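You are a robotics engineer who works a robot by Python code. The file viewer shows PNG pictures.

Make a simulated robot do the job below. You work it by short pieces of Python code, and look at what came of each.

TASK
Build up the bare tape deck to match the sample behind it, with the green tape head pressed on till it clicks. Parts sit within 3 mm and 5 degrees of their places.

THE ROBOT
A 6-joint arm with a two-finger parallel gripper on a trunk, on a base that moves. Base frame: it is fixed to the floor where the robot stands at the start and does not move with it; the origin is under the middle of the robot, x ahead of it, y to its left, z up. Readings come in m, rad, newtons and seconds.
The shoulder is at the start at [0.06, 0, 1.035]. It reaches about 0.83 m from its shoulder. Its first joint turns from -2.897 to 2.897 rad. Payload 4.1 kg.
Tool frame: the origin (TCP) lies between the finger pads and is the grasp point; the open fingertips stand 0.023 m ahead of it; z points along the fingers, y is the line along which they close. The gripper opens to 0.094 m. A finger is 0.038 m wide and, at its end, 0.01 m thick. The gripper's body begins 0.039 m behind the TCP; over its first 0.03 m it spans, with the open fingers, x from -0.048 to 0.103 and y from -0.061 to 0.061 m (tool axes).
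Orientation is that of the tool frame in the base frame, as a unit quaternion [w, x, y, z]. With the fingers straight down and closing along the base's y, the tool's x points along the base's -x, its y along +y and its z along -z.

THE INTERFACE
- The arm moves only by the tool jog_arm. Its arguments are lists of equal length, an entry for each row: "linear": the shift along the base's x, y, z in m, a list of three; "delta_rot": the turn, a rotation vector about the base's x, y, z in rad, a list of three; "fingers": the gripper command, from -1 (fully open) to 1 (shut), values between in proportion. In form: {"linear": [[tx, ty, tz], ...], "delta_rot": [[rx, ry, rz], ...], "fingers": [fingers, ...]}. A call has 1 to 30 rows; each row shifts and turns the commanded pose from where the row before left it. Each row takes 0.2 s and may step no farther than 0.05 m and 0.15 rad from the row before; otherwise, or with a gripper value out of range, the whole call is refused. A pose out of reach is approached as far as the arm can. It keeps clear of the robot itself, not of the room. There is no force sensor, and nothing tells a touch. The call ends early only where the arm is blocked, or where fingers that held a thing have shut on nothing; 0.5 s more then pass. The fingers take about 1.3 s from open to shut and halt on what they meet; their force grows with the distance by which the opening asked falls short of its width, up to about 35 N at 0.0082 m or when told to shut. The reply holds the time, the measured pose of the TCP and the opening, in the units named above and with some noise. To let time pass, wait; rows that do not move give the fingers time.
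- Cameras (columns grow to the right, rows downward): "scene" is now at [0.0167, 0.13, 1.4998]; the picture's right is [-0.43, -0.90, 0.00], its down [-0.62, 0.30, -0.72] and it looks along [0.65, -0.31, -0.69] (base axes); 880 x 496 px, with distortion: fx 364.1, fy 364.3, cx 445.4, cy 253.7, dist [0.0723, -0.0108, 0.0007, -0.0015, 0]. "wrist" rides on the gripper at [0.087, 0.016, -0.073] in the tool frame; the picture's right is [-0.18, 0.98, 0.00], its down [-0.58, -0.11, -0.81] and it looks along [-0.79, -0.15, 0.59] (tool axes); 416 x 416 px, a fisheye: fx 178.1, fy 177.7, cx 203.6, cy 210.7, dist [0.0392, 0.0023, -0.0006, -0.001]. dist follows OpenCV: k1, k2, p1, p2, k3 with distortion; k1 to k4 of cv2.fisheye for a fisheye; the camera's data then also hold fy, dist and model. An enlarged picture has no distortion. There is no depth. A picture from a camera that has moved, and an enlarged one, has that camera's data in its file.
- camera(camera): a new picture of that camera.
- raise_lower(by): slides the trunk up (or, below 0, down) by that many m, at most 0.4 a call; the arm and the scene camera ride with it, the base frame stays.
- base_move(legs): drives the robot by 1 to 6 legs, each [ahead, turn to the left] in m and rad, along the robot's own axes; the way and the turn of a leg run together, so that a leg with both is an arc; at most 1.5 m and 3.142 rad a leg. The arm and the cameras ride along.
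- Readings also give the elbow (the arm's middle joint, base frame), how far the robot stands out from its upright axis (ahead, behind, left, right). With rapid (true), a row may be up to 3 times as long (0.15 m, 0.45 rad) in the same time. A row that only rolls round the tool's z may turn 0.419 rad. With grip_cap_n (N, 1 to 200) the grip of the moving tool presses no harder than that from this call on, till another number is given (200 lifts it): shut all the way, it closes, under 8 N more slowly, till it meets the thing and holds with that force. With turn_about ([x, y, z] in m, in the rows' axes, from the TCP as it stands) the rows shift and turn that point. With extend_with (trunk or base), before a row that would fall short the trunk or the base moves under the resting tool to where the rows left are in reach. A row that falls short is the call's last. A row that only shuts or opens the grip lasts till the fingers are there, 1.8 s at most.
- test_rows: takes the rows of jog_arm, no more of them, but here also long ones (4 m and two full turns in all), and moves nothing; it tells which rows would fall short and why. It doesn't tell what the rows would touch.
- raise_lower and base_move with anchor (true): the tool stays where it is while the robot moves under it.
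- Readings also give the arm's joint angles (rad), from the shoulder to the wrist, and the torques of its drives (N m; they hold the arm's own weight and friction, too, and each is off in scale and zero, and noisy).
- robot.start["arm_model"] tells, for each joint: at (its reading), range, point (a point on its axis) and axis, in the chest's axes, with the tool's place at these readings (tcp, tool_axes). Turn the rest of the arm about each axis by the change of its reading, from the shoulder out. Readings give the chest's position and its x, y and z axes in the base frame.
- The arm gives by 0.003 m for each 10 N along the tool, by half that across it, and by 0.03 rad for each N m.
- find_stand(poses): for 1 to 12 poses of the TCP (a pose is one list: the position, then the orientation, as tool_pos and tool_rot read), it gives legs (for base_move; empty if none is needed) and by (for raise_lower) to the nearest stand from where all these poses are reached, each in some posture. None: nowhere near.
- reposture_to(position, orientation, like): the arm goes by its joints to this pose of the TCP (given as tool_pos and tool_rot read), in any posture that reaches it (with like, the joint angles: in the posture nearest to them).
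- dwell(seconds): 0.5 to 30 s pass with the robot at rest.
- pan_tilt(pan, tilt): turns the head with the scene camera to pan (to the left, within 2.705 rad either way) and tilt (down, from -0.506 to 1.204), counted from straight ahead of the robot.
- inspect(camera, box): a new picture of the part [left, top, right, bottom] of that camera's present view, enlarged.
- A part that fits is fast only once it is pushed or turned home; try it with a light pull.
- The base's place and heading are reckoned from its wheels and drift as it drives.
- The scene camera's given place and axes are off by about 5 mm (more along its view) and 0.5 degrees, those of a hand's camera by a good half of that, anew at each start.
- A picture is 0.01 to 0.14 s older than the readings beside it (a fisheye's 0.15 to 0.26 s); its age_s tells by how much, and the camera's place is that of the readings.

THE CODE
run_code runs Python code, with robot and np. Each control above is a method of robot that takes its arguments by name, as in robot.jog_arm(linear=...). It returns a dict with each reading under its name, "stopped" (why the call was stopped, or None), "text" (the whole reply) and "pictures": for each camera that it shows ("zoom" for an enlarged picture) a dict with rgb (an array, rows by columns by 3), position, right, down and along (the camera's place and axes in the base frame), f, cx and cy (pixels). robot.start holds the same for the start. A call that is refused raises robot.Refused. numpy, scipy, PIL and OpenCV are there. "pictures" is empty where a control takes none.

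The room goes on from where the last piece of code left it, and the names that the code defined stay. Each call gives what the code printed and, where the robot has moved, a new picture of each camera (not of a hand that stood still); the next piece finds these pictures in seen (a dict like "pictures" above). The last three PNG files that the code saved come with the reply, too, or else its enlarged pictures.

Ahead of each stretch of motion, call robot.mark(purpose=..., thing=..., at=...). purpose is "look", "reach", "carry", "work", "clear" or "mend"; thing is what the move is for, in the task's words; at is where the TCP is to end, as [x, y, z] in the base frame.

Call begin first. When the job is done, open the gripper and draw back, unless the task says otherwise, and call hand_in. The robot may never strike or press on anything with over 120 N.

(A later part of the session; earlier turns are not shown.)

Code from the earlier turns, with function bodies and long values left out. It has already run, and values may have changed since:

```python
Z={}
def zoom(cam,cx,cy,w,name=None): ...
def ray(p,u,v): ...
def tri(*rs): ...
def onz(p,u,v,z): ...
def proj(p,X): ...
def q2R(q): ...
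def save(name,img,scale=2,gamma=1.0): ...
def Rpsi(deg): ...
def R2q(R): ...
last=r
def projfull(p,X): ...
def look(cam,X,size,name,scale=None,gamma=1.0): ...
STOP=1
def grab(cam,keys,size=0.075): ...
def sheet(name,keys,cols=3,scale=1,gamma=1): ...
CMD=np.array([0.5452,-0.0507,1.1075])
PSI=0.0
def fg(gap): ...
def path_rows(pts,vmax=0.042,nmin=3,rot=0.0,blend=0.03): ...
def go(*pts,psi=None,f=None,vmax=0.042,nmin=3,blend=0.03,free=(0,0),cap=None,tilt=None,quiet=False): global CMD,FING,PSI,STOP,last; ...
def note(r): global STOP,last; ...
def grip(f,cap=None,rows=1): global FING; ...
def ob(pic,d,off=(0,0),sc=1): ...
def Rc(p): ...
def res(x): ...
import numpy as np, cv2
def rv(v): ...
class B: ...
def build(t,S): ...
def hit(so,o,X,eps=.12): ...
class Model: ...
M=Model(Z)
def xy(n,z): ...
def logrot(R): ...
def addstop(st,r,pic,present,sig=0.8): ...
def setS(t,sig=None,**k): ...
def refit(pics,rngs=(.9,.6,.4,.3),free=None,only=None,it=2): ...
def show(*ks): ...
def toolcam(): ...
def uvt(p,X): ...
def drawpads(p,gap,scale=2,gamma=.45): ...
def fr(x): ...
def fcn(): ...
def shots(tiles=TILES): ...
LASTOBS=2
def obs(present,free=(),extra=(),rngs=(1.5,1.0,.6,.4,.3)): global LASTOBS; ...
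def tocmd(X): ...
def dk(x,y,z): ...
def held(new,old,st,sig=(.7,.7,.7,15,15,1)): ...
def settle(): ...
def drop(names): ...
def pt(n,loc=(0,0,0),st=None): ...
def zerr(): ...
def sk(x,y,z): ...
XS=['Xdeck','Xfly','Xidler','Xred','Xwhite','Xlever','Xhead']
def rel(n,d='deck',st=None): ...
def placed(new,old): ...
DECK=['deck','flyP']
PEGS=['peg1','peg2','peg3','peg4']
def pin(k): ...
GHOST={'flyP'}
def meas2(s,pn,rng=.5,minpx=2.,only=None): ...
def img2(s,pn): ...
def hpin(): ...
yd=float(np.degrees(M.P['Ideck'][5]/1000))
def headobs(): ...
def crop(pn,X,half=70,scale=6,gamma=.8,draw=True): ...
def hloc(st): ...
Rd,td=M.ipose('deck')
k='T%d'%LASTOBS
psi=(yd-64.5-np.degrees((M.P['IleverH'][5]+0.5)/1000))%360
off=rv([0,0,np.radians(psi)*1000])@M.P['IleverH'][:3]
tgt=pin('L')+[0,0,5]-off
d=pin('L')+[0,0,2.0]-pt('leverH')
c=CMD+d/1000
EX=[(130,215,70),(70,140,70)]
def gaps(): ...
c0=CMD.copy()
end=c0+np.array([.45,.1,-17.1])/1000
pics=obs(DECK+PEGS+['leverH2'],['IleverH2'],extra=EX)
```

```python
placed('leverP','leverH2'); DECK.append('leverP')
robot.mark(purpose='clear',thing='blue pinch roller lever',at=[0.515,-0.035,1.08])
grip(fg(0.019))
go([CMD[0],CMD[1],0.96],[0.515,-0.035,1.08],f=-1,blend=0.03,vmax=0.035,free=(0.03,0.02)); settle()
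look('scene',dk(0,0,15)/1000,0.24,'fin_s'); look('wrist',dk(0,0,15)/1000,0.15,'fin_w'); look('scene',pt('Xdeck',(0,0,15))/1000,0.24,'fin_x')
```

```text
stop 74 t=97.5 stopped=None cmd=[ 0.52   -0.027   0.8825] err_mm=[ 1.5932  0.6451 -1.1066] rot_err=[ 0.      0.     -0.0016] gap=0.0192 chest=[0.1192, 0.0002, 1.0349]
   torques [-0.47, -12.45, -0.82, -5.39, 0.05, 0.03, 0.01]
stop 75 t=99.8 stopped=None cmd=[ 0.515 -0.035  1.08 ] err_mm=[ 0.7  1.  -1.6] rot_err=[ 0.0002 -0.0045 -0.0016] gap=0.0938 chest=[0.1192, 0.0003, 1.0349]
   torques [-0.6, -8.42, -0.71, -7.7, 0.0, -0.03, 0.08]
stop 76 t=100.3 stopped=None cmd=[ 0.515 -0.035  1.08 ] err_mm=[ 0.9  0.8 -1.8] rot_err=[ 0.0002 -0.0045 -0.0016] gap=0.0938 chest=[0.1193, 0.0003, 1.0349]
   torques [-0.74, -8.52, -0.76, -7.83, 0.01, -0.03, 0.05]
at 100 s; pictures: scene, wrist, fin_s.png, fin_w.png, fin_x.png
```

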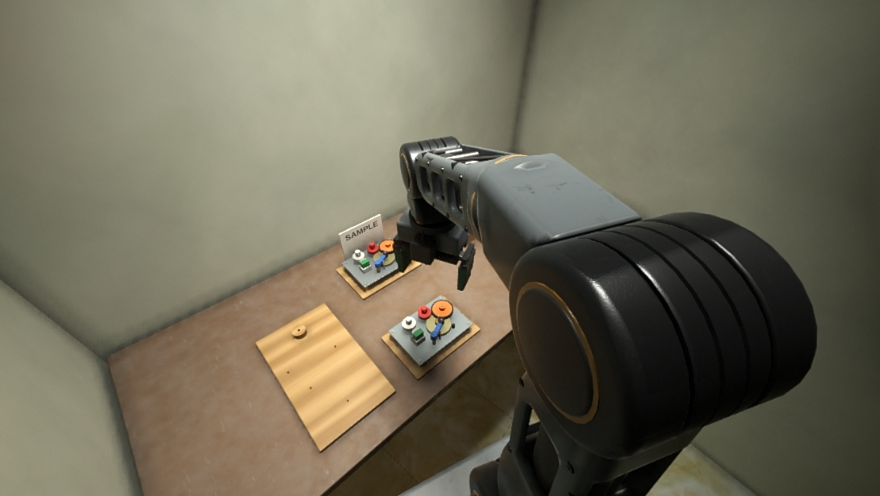

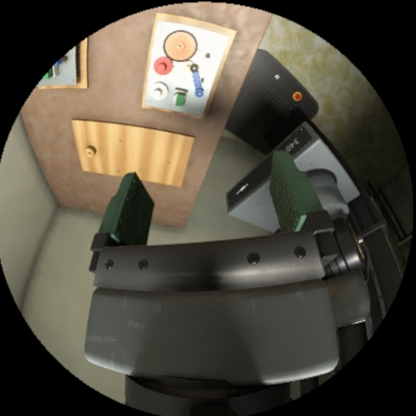

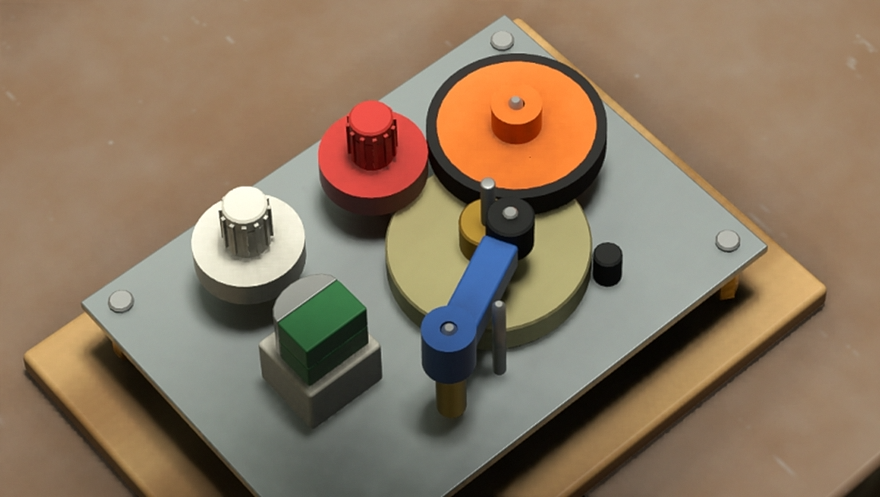

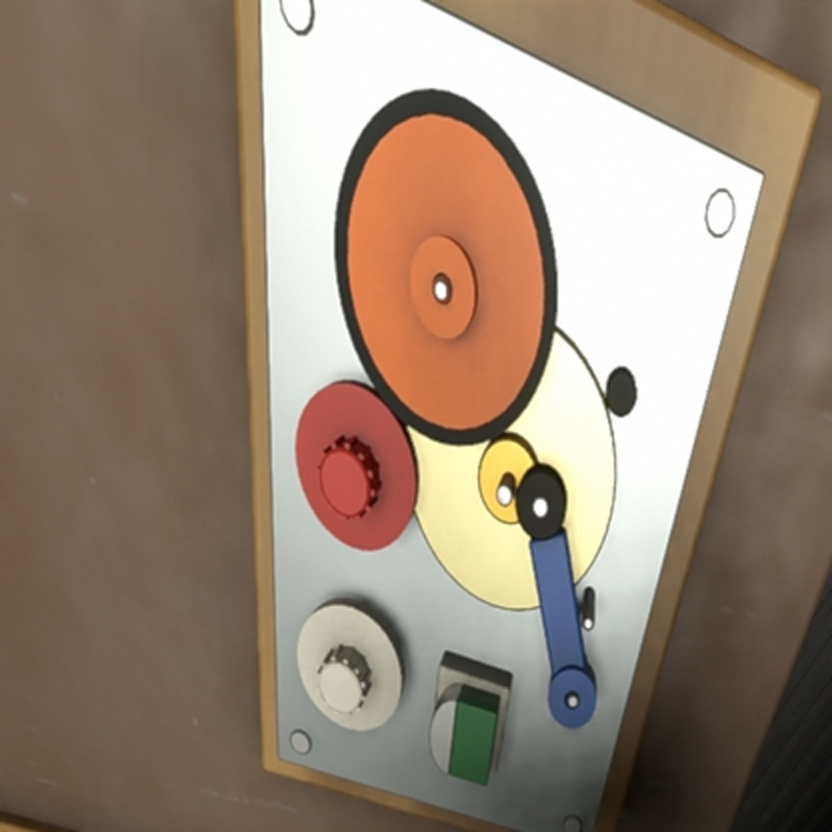

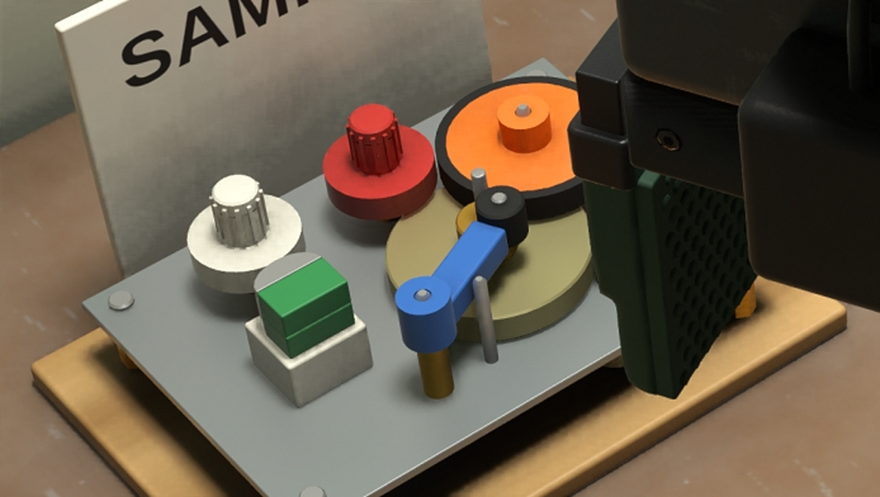

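```python
FIN=[]
for n in ['fly','idler','red','white','head','lever']:
    M.inst[n+'F']=M.inst[n+'P']; M.par('I'+n+'F',M.P['I'+n+'P'].copy(),np.array([2,2,2,30,30,60 if n in('head','lever') else 1.])); FIN.append(n+'F')
pics=obs(['deck']+FIN+PEGS,[],extra=[(180,70,70),(180,95,60)])
look('scene',dk(-10,20,20)/1000,0.16,'fs1'); look('scene',dk(10,-20,20)/1000,0.16,'fs2')
M.R0['CF']=M.R0['C1']; M.par('CF',M.P['C1'].copy(),np.array([1,1,1,1.5,1.5,1.5])); M.alias[('scene',STOP)]='CF'
allp=pics+['fin_s','fs1','fs2','fin_w']
refit(allp,(.8,.5),['CF','T%d'%STOP]); refit(allp,(.6,.4,.3),['CF','T%d'%STOP]+['I'+n for n in FIN])
for n in FIN:
    a,b=rel(n),rel('X'+n[:-1],'Xdeck'); print(n[:-1],'offset mm',(a[0]-b[0]).round(2),'yaw deg',round(a[1]-b[1],2),'tilt deg',np.degrees(np.linalg.norm(a[2])/1000).round(2))
print('scene camera shift',(M.P['CF']-M.P['C1']).round(2))
save('a',M.draw('fin_s',2),1)
```

```text
tool [ 516.63  -33.59 1078.97] minus predicted [-0.75  2.2  -1.35] minus cmd [ 1.63  1.41 -1.03] rot [ 1.4 -5.  -1.2] sd [0.14 0.12 0.07 0.54 0.63 0.2 ]
{('t0', 'deck'): (322, 0.37), ('t0', 'flyF'): (117, 0.43), ('t0', 'idlerF'): (233, 0.2), ('t0', 'redF'): (84, 0.21), ('t0', 'whiteF'): (69, 0.22), ('t0', 'headF'): (39, 0.36), ('t0', 'leverF'): (123, 0.41), ('t1', 'deck'): (176, 0.36), ('t1', 'flyF'): (64, 0.22), ('t1', 'idlerF'): (162, 0.2), ('t1', 'redF'): (81, 0.23), ('t1', 'whiteF'): (69, 0.24), ('t1', 'headF'): (49, 0.34), ('t2', 'deck'): (7, 0.37), ('t3', 'deck'): (169, 0.56), ('t3', 'whiteF'): (41, 0.21), ('t3', 'headF'): (89, 0.57), ('t3', 'leverF'): (62, 0.46), ('t3', 'peg3'): (20, 0.48), ('t4', 'deck'): (30, 0.66), ('t4', 'whiteF'): (10, 0.18), ('t4', 'peg1'): (20, 0.22), ('t4', 'peg2'): (19, 0.32), ('t4', 'peg4'): (19, 0.18), ('t7', 'deck'): (319, 0.35), ('t7',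 'flyF'): (147, 0.52), ('t7', 'idlerF'): (280, 0.22), ('t7', 'redF'): (107, 0.24), ('t7', 'whiteF'): (96, 0.22), ('t7', 'headF'): (53, 0.49), ('t7', 'leverF'): (149, 0.47), ('t8', 'deck'): (334, 0.56), ('t8', 'flyF'): (142, 0.87), ('t8', 'redF'): (97, 0.34), ('t8', 'whiteF'): (145, 0.16), ('t8', 'headF'): (103, 0.56), ('t8', 'leverF'): (220, 0.69)}
fly offset mm [-0.46 -0.94  0.14] yaw deg 0.0 tilt deg 0.5
idler offset mm [-0.11 -0.21  0.05] yaw deg 0.0 tilt deg 0.04
red offset mm [-0.01 -0.31 -0.01] yaw deg 0.03 tilt deg 0.08
white offset mm [-0.16  0.23  0.07] yaw deg -0.01 tilt deg 0.2
head offset mm [0.19 0.47 0.2 ] yaw deg 0.64 tilt deg 0.53
lever offset mm [0.13 0.3  0.08] yaw deg -0.56 tilt deg 1.38
scene camera shift [ 0.41 -0.22 -0.64  0.2  -0.32  0.13]
at 100 s; pictures: fs1.png, fs2.png, a.png
```

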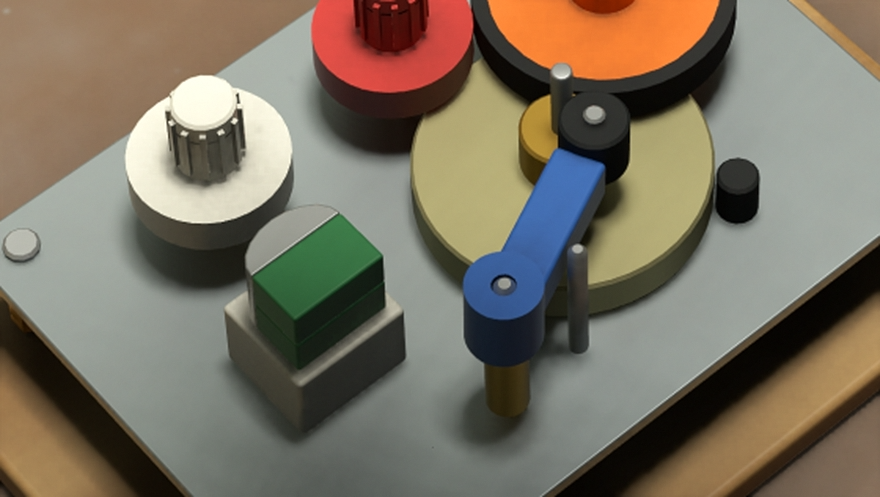

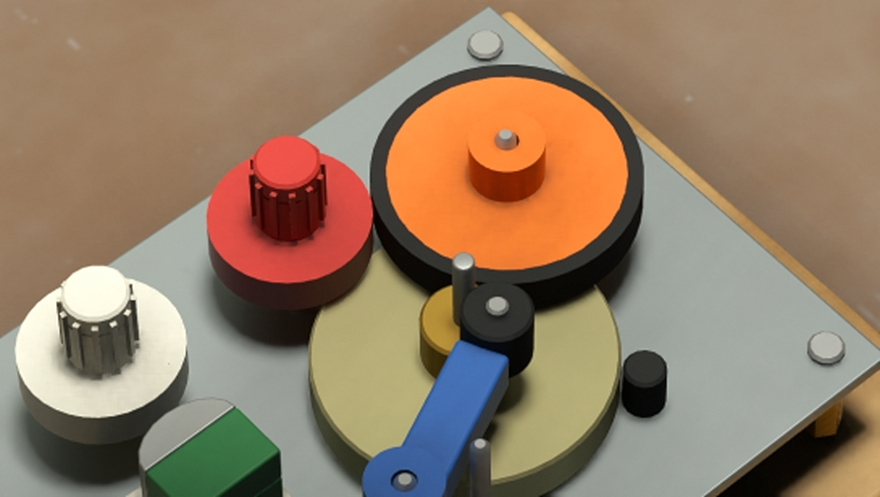

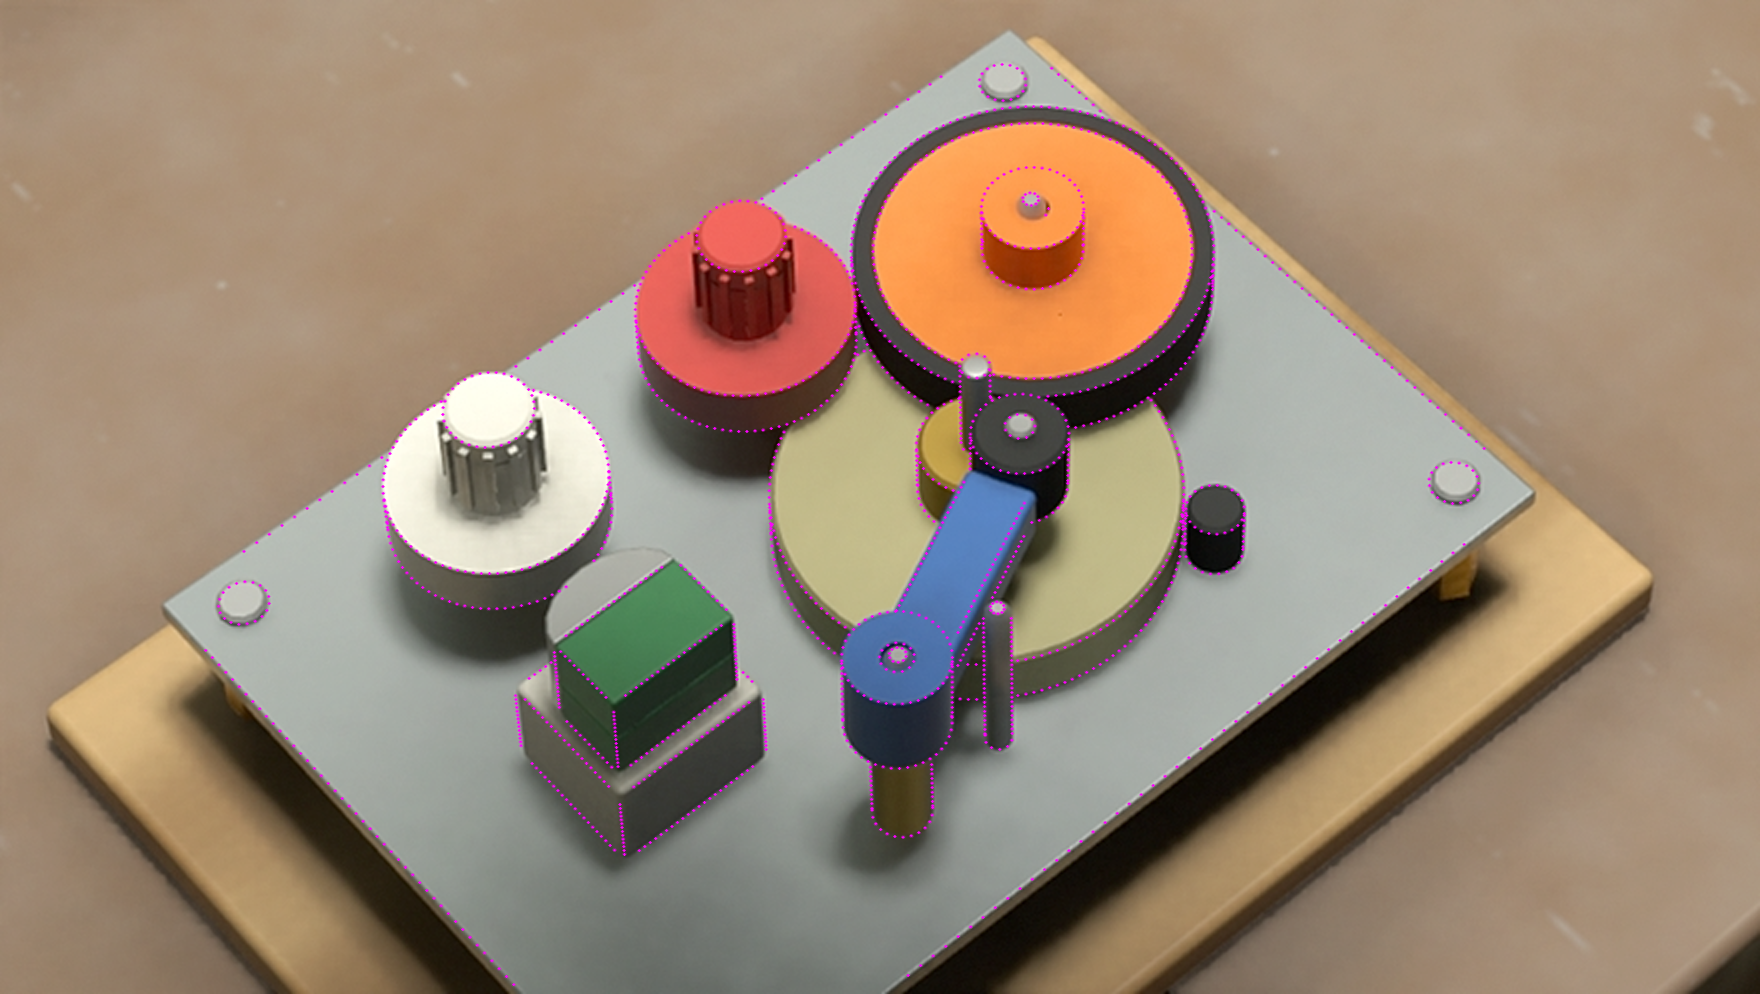

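```python
keep=M.P['IheadF'].copy(); keepP=M.P['IheadP'].copy()
nom=np.r_[dk(-3.48,41.82,15.84),0,0,M.P['Ideck'][5]]
M.P['IheadF'][:]=nom; M.P['IheadP'][:]=nom
X=dk(-8,41.8,22)
look('scene',X/1000,0.09,'hs'); look('wrist',X/1000,0.04,'hw'); look('scene',pt('Xhead',(-4.5,0,6))/1000,0.09,'hx')
M.present[STOP]+=XS
b=M.arr('head')[0]; bd=M.arr('deck')[0]
for pn in ['hs','hx','hw','w69_t3','w71_t3','w73_t3','w73_t4','w73_t7']:
    M.measure(pn,.6)
    for k in [k for k in M.M if k[0]==pn and ('head' in k[1] or 'deck' in k[1])]:
        m=M.M[k]; r=M.res(k)*m['z']/Z[pn]['f']; bb=b if 'head' in k[1] else bd
        print(k,{bb.p[i][0]:round(float(np.median(r[m['I']==i])),2) for i in sorted(set(m['I'])) if bb is b or bb.p[i][0][:3]=='blk'})
sheet('a',[M.draw('hs',2,.7),M.draw('hx',2,.7)],1); sheet('b',[M.draw('hw',2,.7),M.draw('w73_t7',2,.6)],2); save('c',crop('w71_t3',X,100,5,.55),1)
```

```text
('hs', 'deck') {'blkT0': 0.12, 'blkV0': 0.28, 'blkT1': -0.02, 'blkT2': 0.02, 'blkB2': -0.01, 'blkV2': -0.25, 'blkT3': -0.04, 'blkB3': 0.06, 'blkV3': 0.12}
('hs', 'headF') {'gT0': 0.23, 'gV0': 0.5, 'gT1': -0.32, 'gT2': -0.09, 'gB2': -0.54, 'gV2': 0.46, 'gT3': 0.28, 'gB3': 0.3, 'gV3': 0.55}
('hx', 'Xdeck') {'blkT0': -0.18, 'blkV0': 0.2, 'blkT1': -0.4, 'blkT2': 0.12, 'blkB2': -0.46, 'blkV2': -0.19, 'blkT3': 0.18, 'blkB3': 0.03, 'blkV3': 0.02}
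('hx', 'Xhead') {'gT0': -0.2, 'gV0': 0.06, 'gT1': -0.26, 'gT2': 0.15, 'gB2': 0.16, 'gV2': 0.0, 'gT3': 0.25, 'gB3': 0.2, 'gV3': 0.28}
('hw', 'deck') {'blkT0': 0.01, 'blkB0': 0.1, 'blkV0': 0.18, 'blkT1': -0.15, 'blkV1': 0.2, 'blkV2': -0.08, 'blkT3': 0.08, 'blkB3': 0.23, 'blkV3': -0.2}
('hw', 'headF') {'gT0': 0.51, 'gB0': 0.26, 'gV0': -0.19, 'gT1': -0.44, 'gV1': -0.25, 'gT2': -0.3, 'gV2': -0.48, 'gT3': -0.1, 'gB3': 0.22, 'gV3': -0.12}
('w69_t3', 'deck') {'blkT0': -0.03, 'blkB0': 0.1, 'blkV0': 0.12, 'blkT1': 0.23, 'blkV1': 0.27, 'blkT3': -0.16, 'blkB3': -0.25}
('w69_t3', 'headP') {'gT0': -0.15, 'gB0': 0.14, 'gV0': 0.36, 'gT1': 0.12, 'gV1': 0.15, 'gT2': 0.03, 'gB3': -0.45}
('w71_t3', 'deck') {'blkT0': -0.02, 'blkB0': 0.1, 'blkV0': 0.12, 'blkT1': 0.22, 'blkV1': 0.28, 'blkT3': -0.18, 'blkB3': -0.24}
('w71_t3', 'headP') {'gT0': -0.06, 'gB0': 0.13, 'gV0': 0.3, 'gT1': 0.12, 'gV1': 0.18, 'gT2': 0.04, 'gB3': -0.12, 'gV3': 0.34}
('w73_t3', 'deck') {'blkT0': -0.06, 'blkB0': 0.07, 'blkV0': 0.17, 'blkV1': 0.32, 'blkB3': -0.3}
('w73_t3', 'headP') {'gT0': 0.09, 'gB0': 0.11, 'gT1': 0.16, 'gV1': 0.08}
('w73_t4', 'deck') {'blkT0': 0.01, 'blkB0': 0.11, 'blkT1': 0.14, 'blkV1': 0.33}
('w73_t4', 'headP') {'gT0': 0.44, 'gB0': 0.15, 'gT1': 0.16, 'gV1': 0.17, 'gT2': 0.02}
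('w73_t7', 'deck') {}
('w73_t7', 'headP') {'gT1': 0.15, 'gT2': -0.0}
at 100 s; pictures: a.png, b.png, c.png
```

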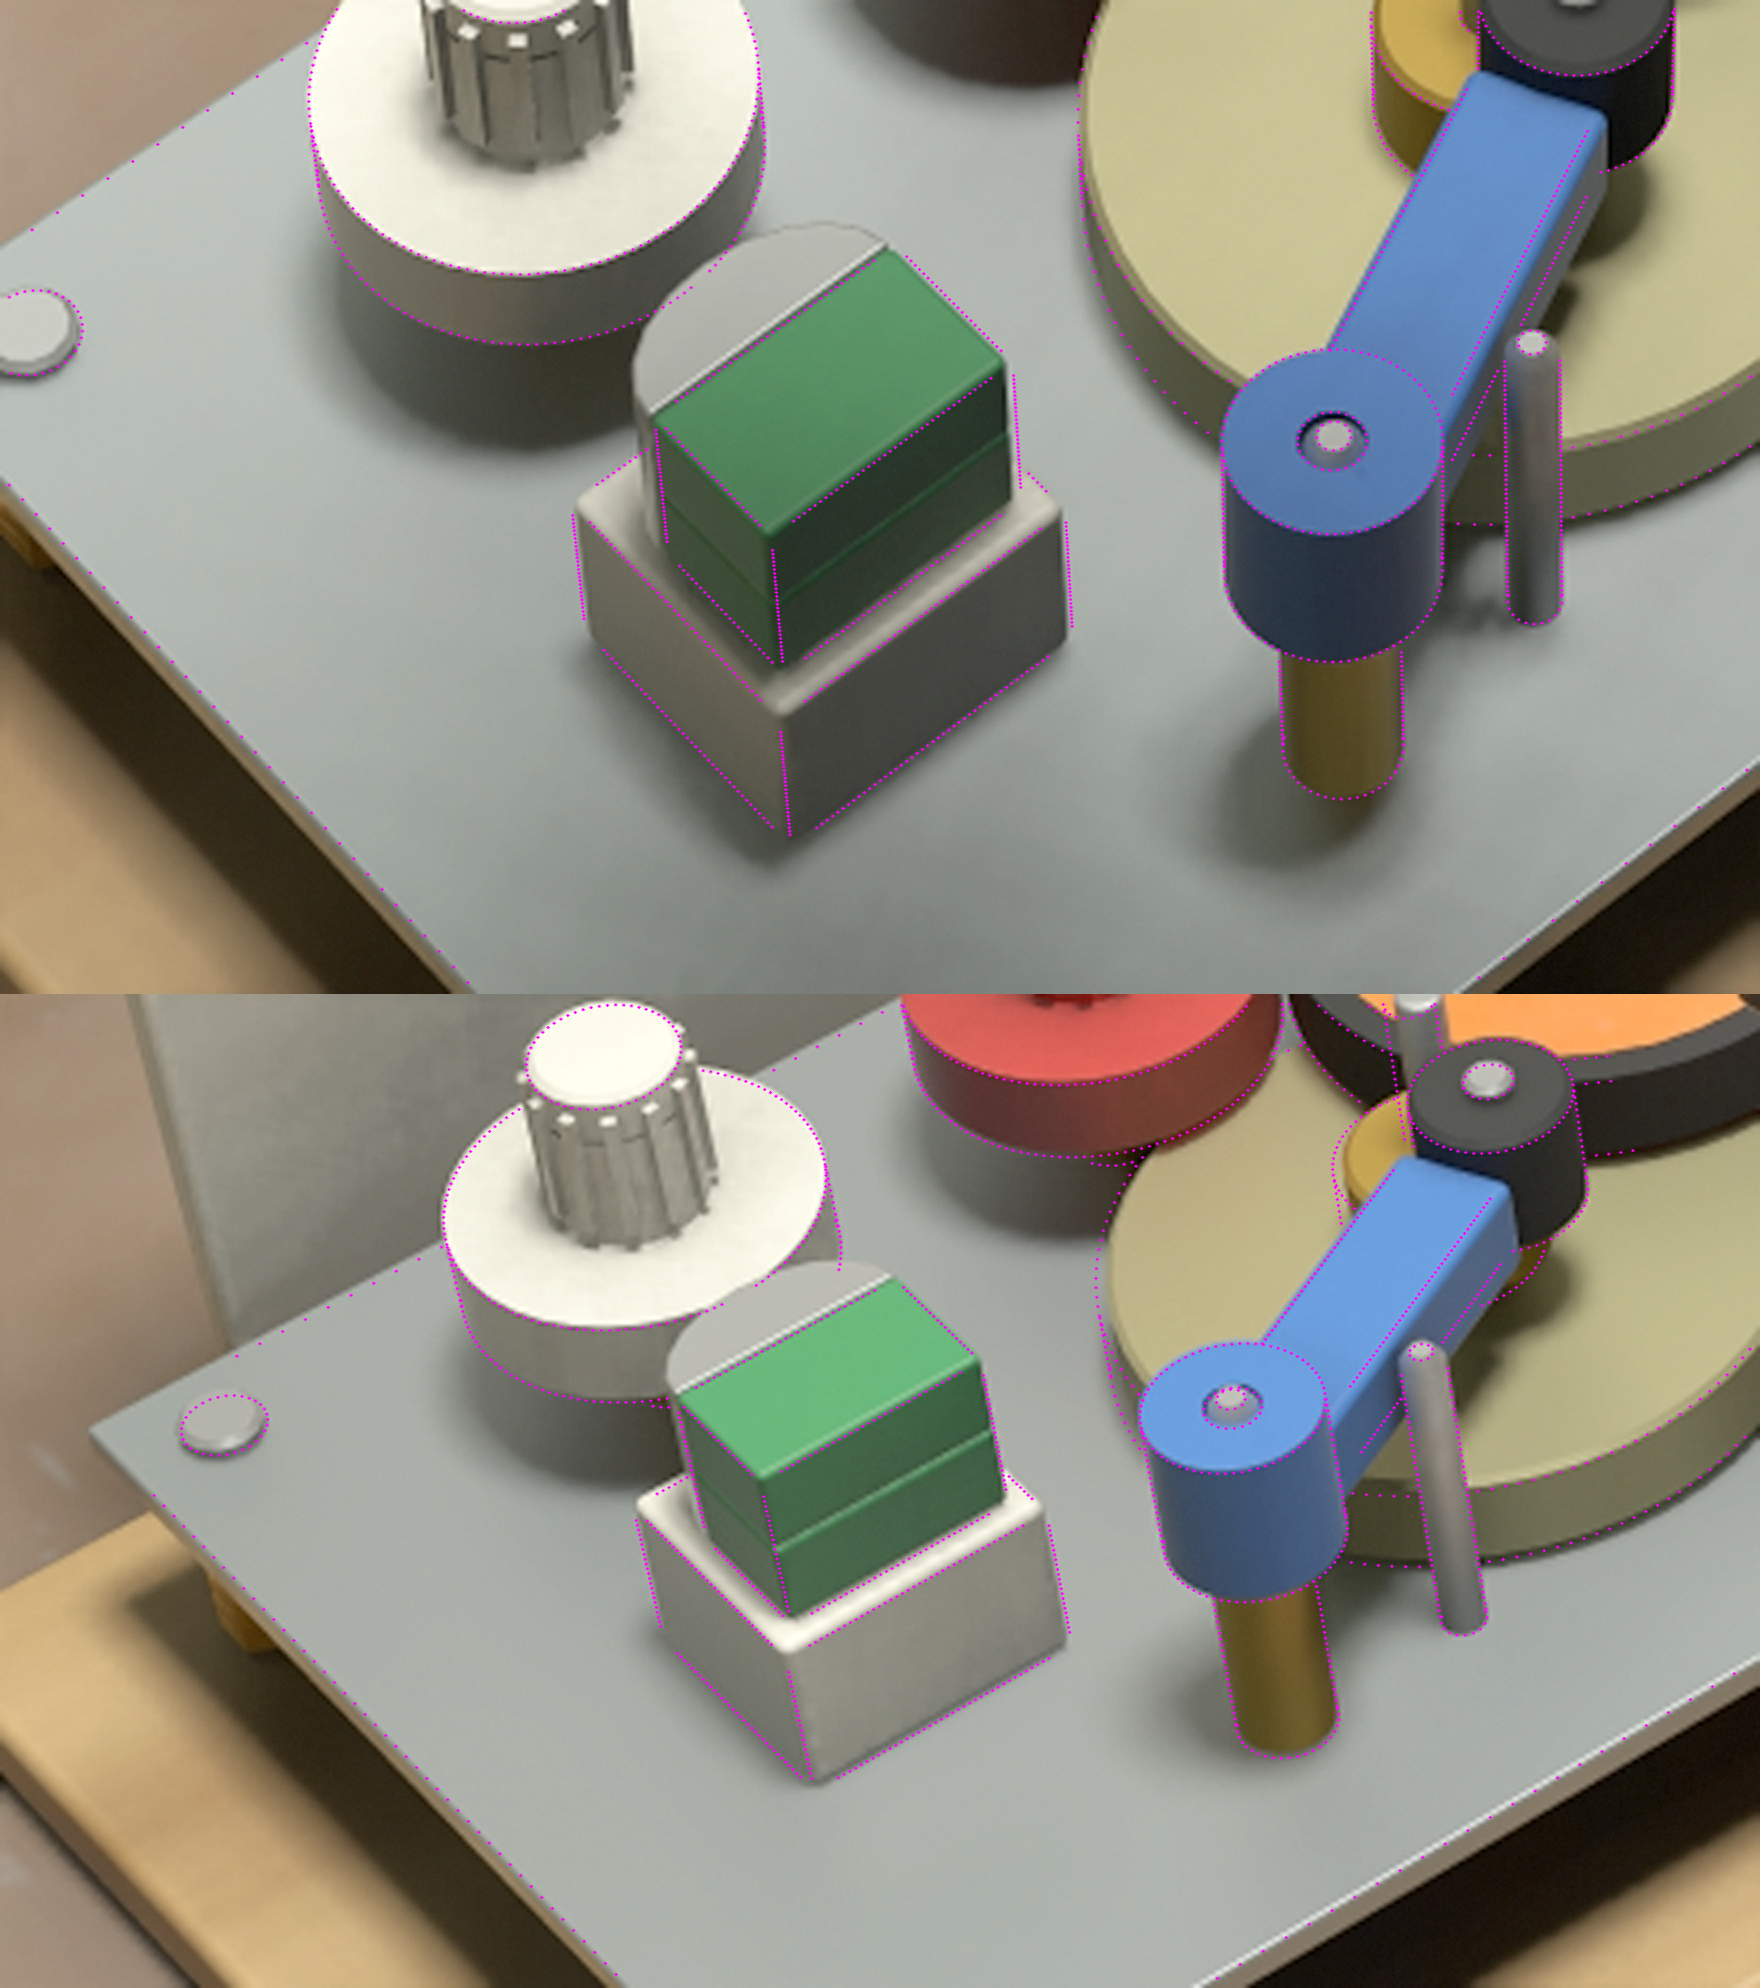

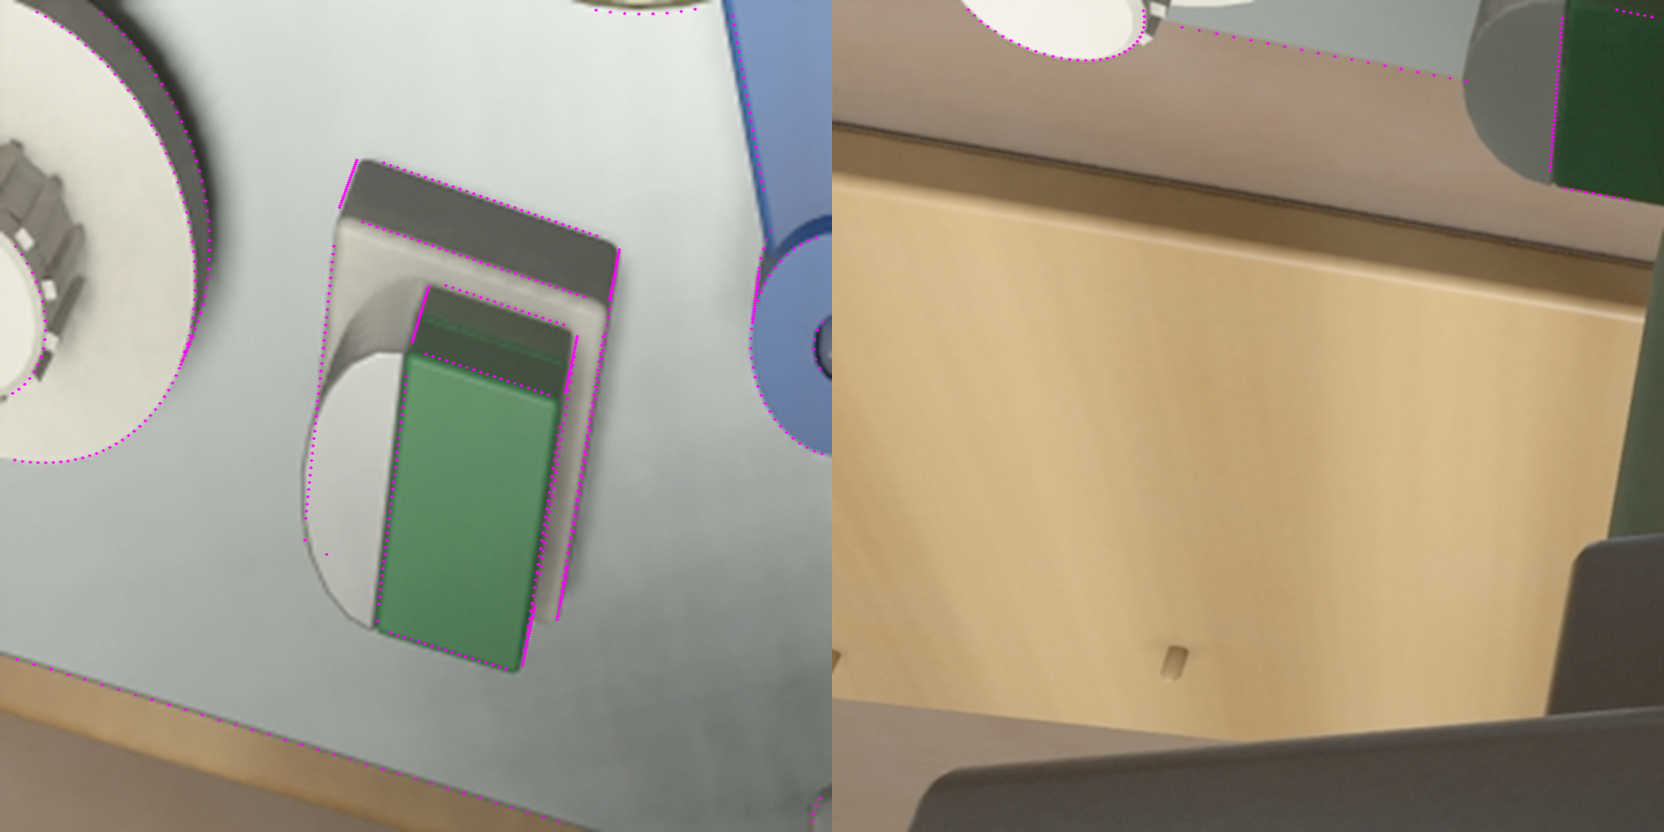

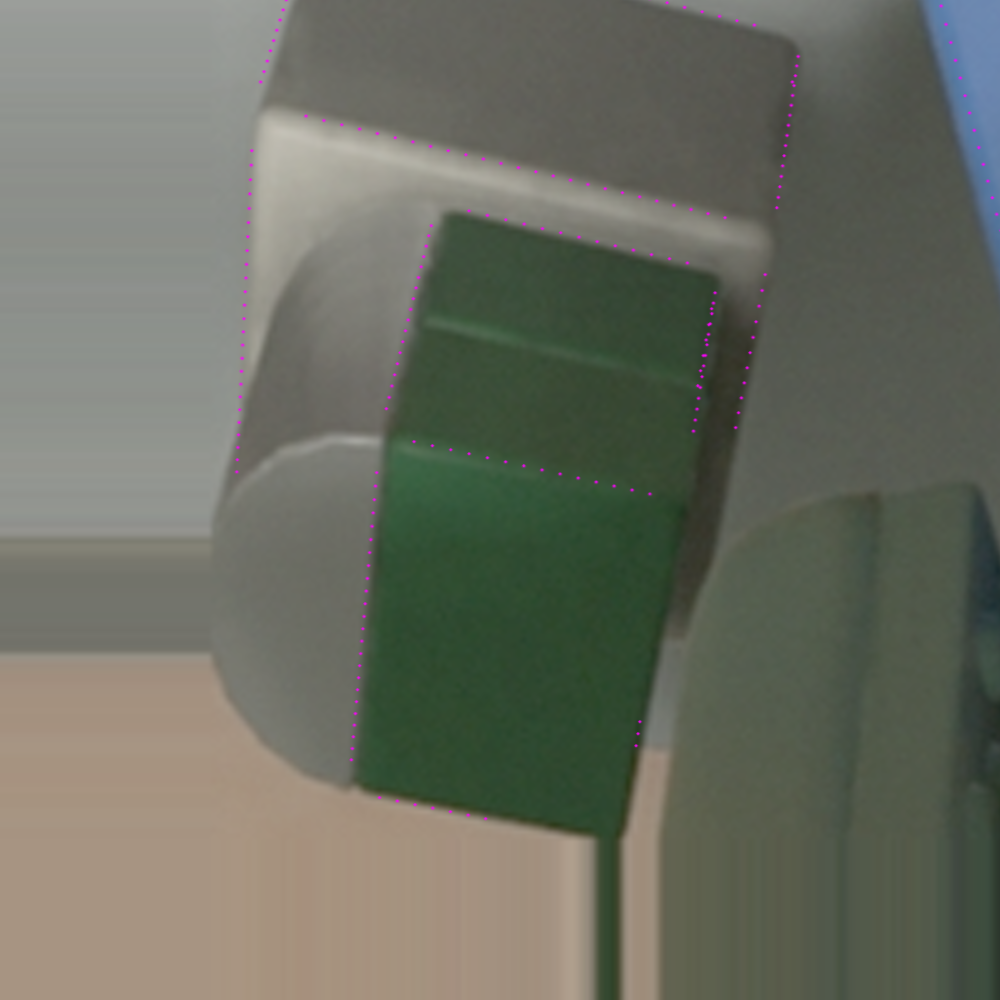

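```python
M.P['IheadF'][:]=keep; drop(['hs','hx','hw'])
psi=16.2; tgt=dk(-3.0,42.05,15.8+30.2); c=(tgt-[1.1,.5,-.1])/1000
robot.mark(purpose='mend',thing='green tape head',at=(tgt/1000).tolist())
go([c[0],c[1],0.95],c,psi=psi,f=fg(0.028),blend=0.04,vmax=0.03,free=(0,0.04))
if np.linalg.norm(np.array(last['tool_pos'])*1000-tgt)<3:
    grip(1,cap=200)
    NOW=['deck','flyF','idlerF','redF','whiteF','leverF']+PEGS; GHOST.add('flyF')
    M.add('headG2','head',dk(-3.2,42.0,15.8),yd,sig=(.4,.4,.1,3,3,15))
    EX=[(130,205,70),(315,195,70)]
    pics=obs(NOW+['headG2'],['IheadG2'],extra=EX)
    print(rel('headG2')); held('headH2','headG2',LASTOBS,sig=(.15,.1,.1,2,2,5))
    sheet('b',[M.draw(k,2,.6) for k in (pics[3],pics[6])],2)
```

```text
stop 77 t=105.6 stopped=None cmd=[ 0.5521 -0.0055  0.8771] err_mm=[1.9648 0.4296 0.6891] rot_err=[-0.0003  0.002  -0.0018] gap=0.0281 chest=[0.1193, 0.0003, 1.0349]
   torques [-0.18, -13.24, -0.72, -5.66, 0.04, 0.06, 0.06]
stop 78 t=106.4 stopped=None cmd=[ 0.5521 -0.0055  0.8771] err_mm=[1.9648 0.5296 0.5891] rot_err=[-0.0003  0.002  -0.0018] gap=0.019 chest=[0.1193, 0.0003, 1.0349]
   torques [-0.21, -13.5, -0.8, -5.66, -0.05, 0.02, 0.11]
tool [554.23  -4.91 877.68] minus predicted [ 0.09 -0.44  1.68] minus cmd [2.09 0.62 0.57] rot [ 2.6  0.5 -0.3] sd [0.02 0.02 0.03 0.3  0.37 0.18]
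{('t0', 'deck'): (33, 0.26), ('t1', 'deck'): (55, 0.17), ('t2', 'deck'): (25, 0.74), ('t3', 'deck'): (249, 0.4), ('t3', 'leverF'): (154, 0.14), ('t3', 'headG2'): (36, 1.54), ('t4', 'deck'): (236, 0.2), ('t4', 'idlerF'): (254, 0.17), ('t4', 'redF'): (37, 0.3), ('t4', 'leverF'): (208, 0.22), ('t5', 'peg4'): (20, 0.3), ('t6', 'whiteF'): (67, 0.36), ('t6', 'headG2'): (68, 1.01), ('t7', 'deck'): (11, 0.34), ('t7', 'idlerF'): (409, 0.17), ('t7', 'redF'): (62, 0.34), ('t7', 'leverF'): (163, 0.34), ('t8', 'peg4'): (19, 0.27)}
IheadG2 [553.34  -5.1  846.82  -0.6    2.02 281.85] sd [0.13 0.23 0.1  2.94 2.82 6.5 ]
(array([-2.92, 41.95, 15.81]), -0.19, array([2.2, 0.2]))
headH2 [ -0.91  -0.02 -30.86  -2.64   2.38  -0.62]
at 106 s; pictures: scene, wrist, b.png
```

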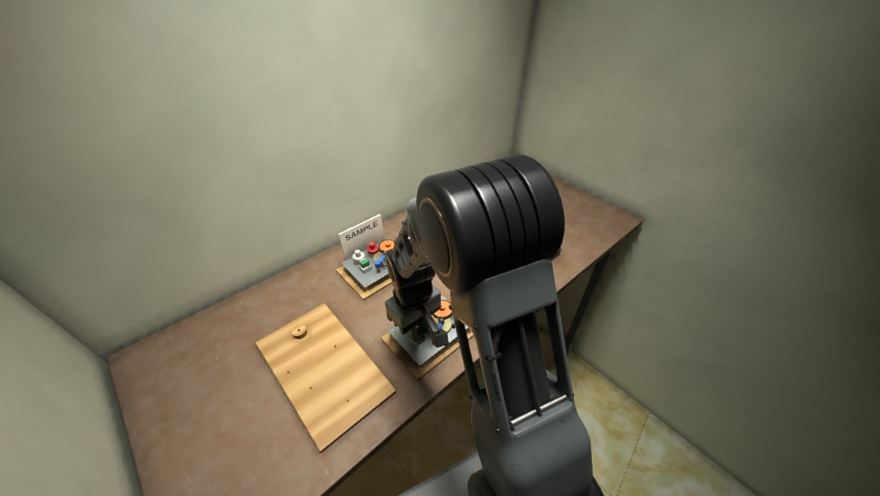

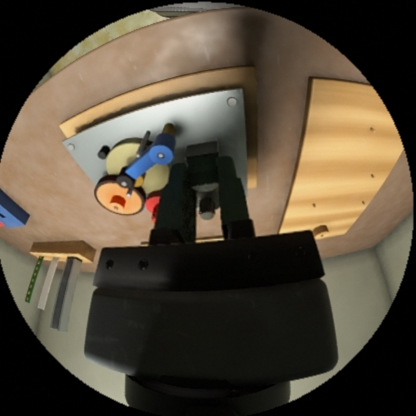

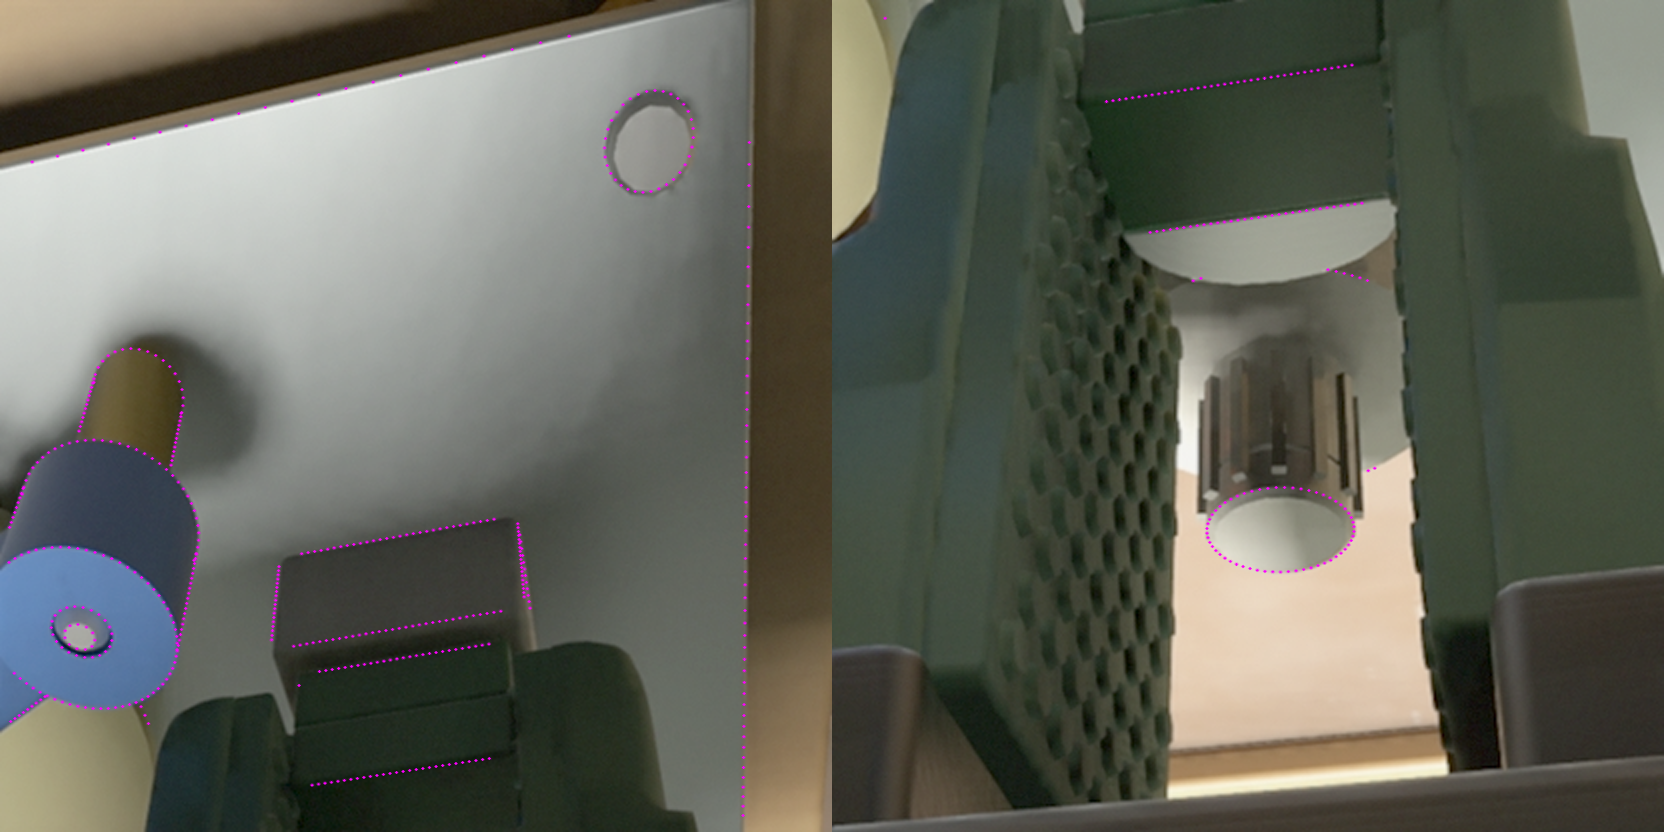

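```python
R,t=M.tool(LASTOBS); HL=(dk(-9.39+.37,41.95,15.69)-t)@R; print(HL); HL[1]=0
def hloc(st):
    R,t=M.tool(st); Rd,td=M.ipose('deck'); return (t+R@HL-td)@Rd
Z0=CMD[2]; dd=Rd@(np.array([-9.39,41.95,15.69])-hloc(LASTOBS))/1000
c=CMD+dd+[0,0,.0205]
robot.mark(purpose='mend',thing='green tape head',at=c.tolist())
go(c,vmax=0.007)
c=np.array([c[0],c[1],Z0+.0103])
robot.mark(purpose='mend',thing='green tape head',at=c.tolist())
go(c,vmax=0.006); settle()
pics=obs(NOW+['headH2'],[],extra=EX)
print(hloc(LASTOBS)); sheet('b',[M.draw(k,2,.6) for k in (pics[3],pics[6])],2)
```

```text
[ 7.0122 -0.0314 30.9796]
stop 79 t=107.8 stopped=None cmd=[ 0.5518 -0.0057  0.8976] err_mm=[ 2.5111  0.5638 -0.4108] rot_err=[-0.0003  0.002  -0.0018] gap=0.019 chest=[0.1192, 0.0003, 1.0349]
   torques [0.22, -12.92, -0.92, -6.01, 0.05, 0.07, 0.03]
stop 80 t=108.8 stopped=None cmd=[ 0.5518 -0.0057  0.8874] err_mm=[ 2.7111  0.2638 -0.9109] rot_err=[-0.0003  0.002  -0.0018] gap=0.019 chest=[0.1194, 0.0003, 1.0349]
   torques [-0.98, -13.68, -0.61, -5.8, 0.03, 0.01, 0.11]
stop 81 t=109.3 stopped=None cmd=[ 0.5518 -0.0057  0.8874] err_mm=[ 2.7111  0.2638 -0.7109] rot_err=[-0.0003  0.002  -0.0018] gap=0.019 chest=[0.1193, 0.0003, 1.0349]
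   torques [-0.67, -14.23, -0.62, -5.7, 0.0, 0.07, 0.06]
tool [553.8   -5.44 886.72] minus predicted [-0.08 -0.4  -1.27] minus cmd [ 2.01  0.22 -0.7 ] rot [ 2.3  0.5 -0.3] sd [0.02 0.02 0.03 0.31 0.38 0.18]
{('t0', 'deck'): (49, 0.24), ('t1', 'deck'): (65, 0.15), ('t2', 'deck'): (25, 1.0), ('t3', 'deck'): (292, 0.4), ('t3', 'leverF'): (178, 0.14), ('t3', 'headH2'): (39, 0.75), ('t4', 'deck'): (240, 0.21), ('t4', 'idlerF'): (323, 0.16), ('t4', 'redF'): (45, 0.24), ('t4', 'leverF'): (181, 0.2), ('t5', 'peg4'): (20, 0.21), ('t6', 'whiteF'): (57, 0.23), ('t6', 'headH2'): (64, 0.37), ('t7', 'deck'): (19, 0.33), ('t7', 'idlerF'): (418, 0.17), ('t7', 'redF'): (69, 0.21), ('t7', 'leverF'): (110, 0.29), ('t8', 'peg4'): (19, 0.3)}
[-9.5831 41.5807 24.7243]
at 109 s; pictures: scene, wrist, b.png
```

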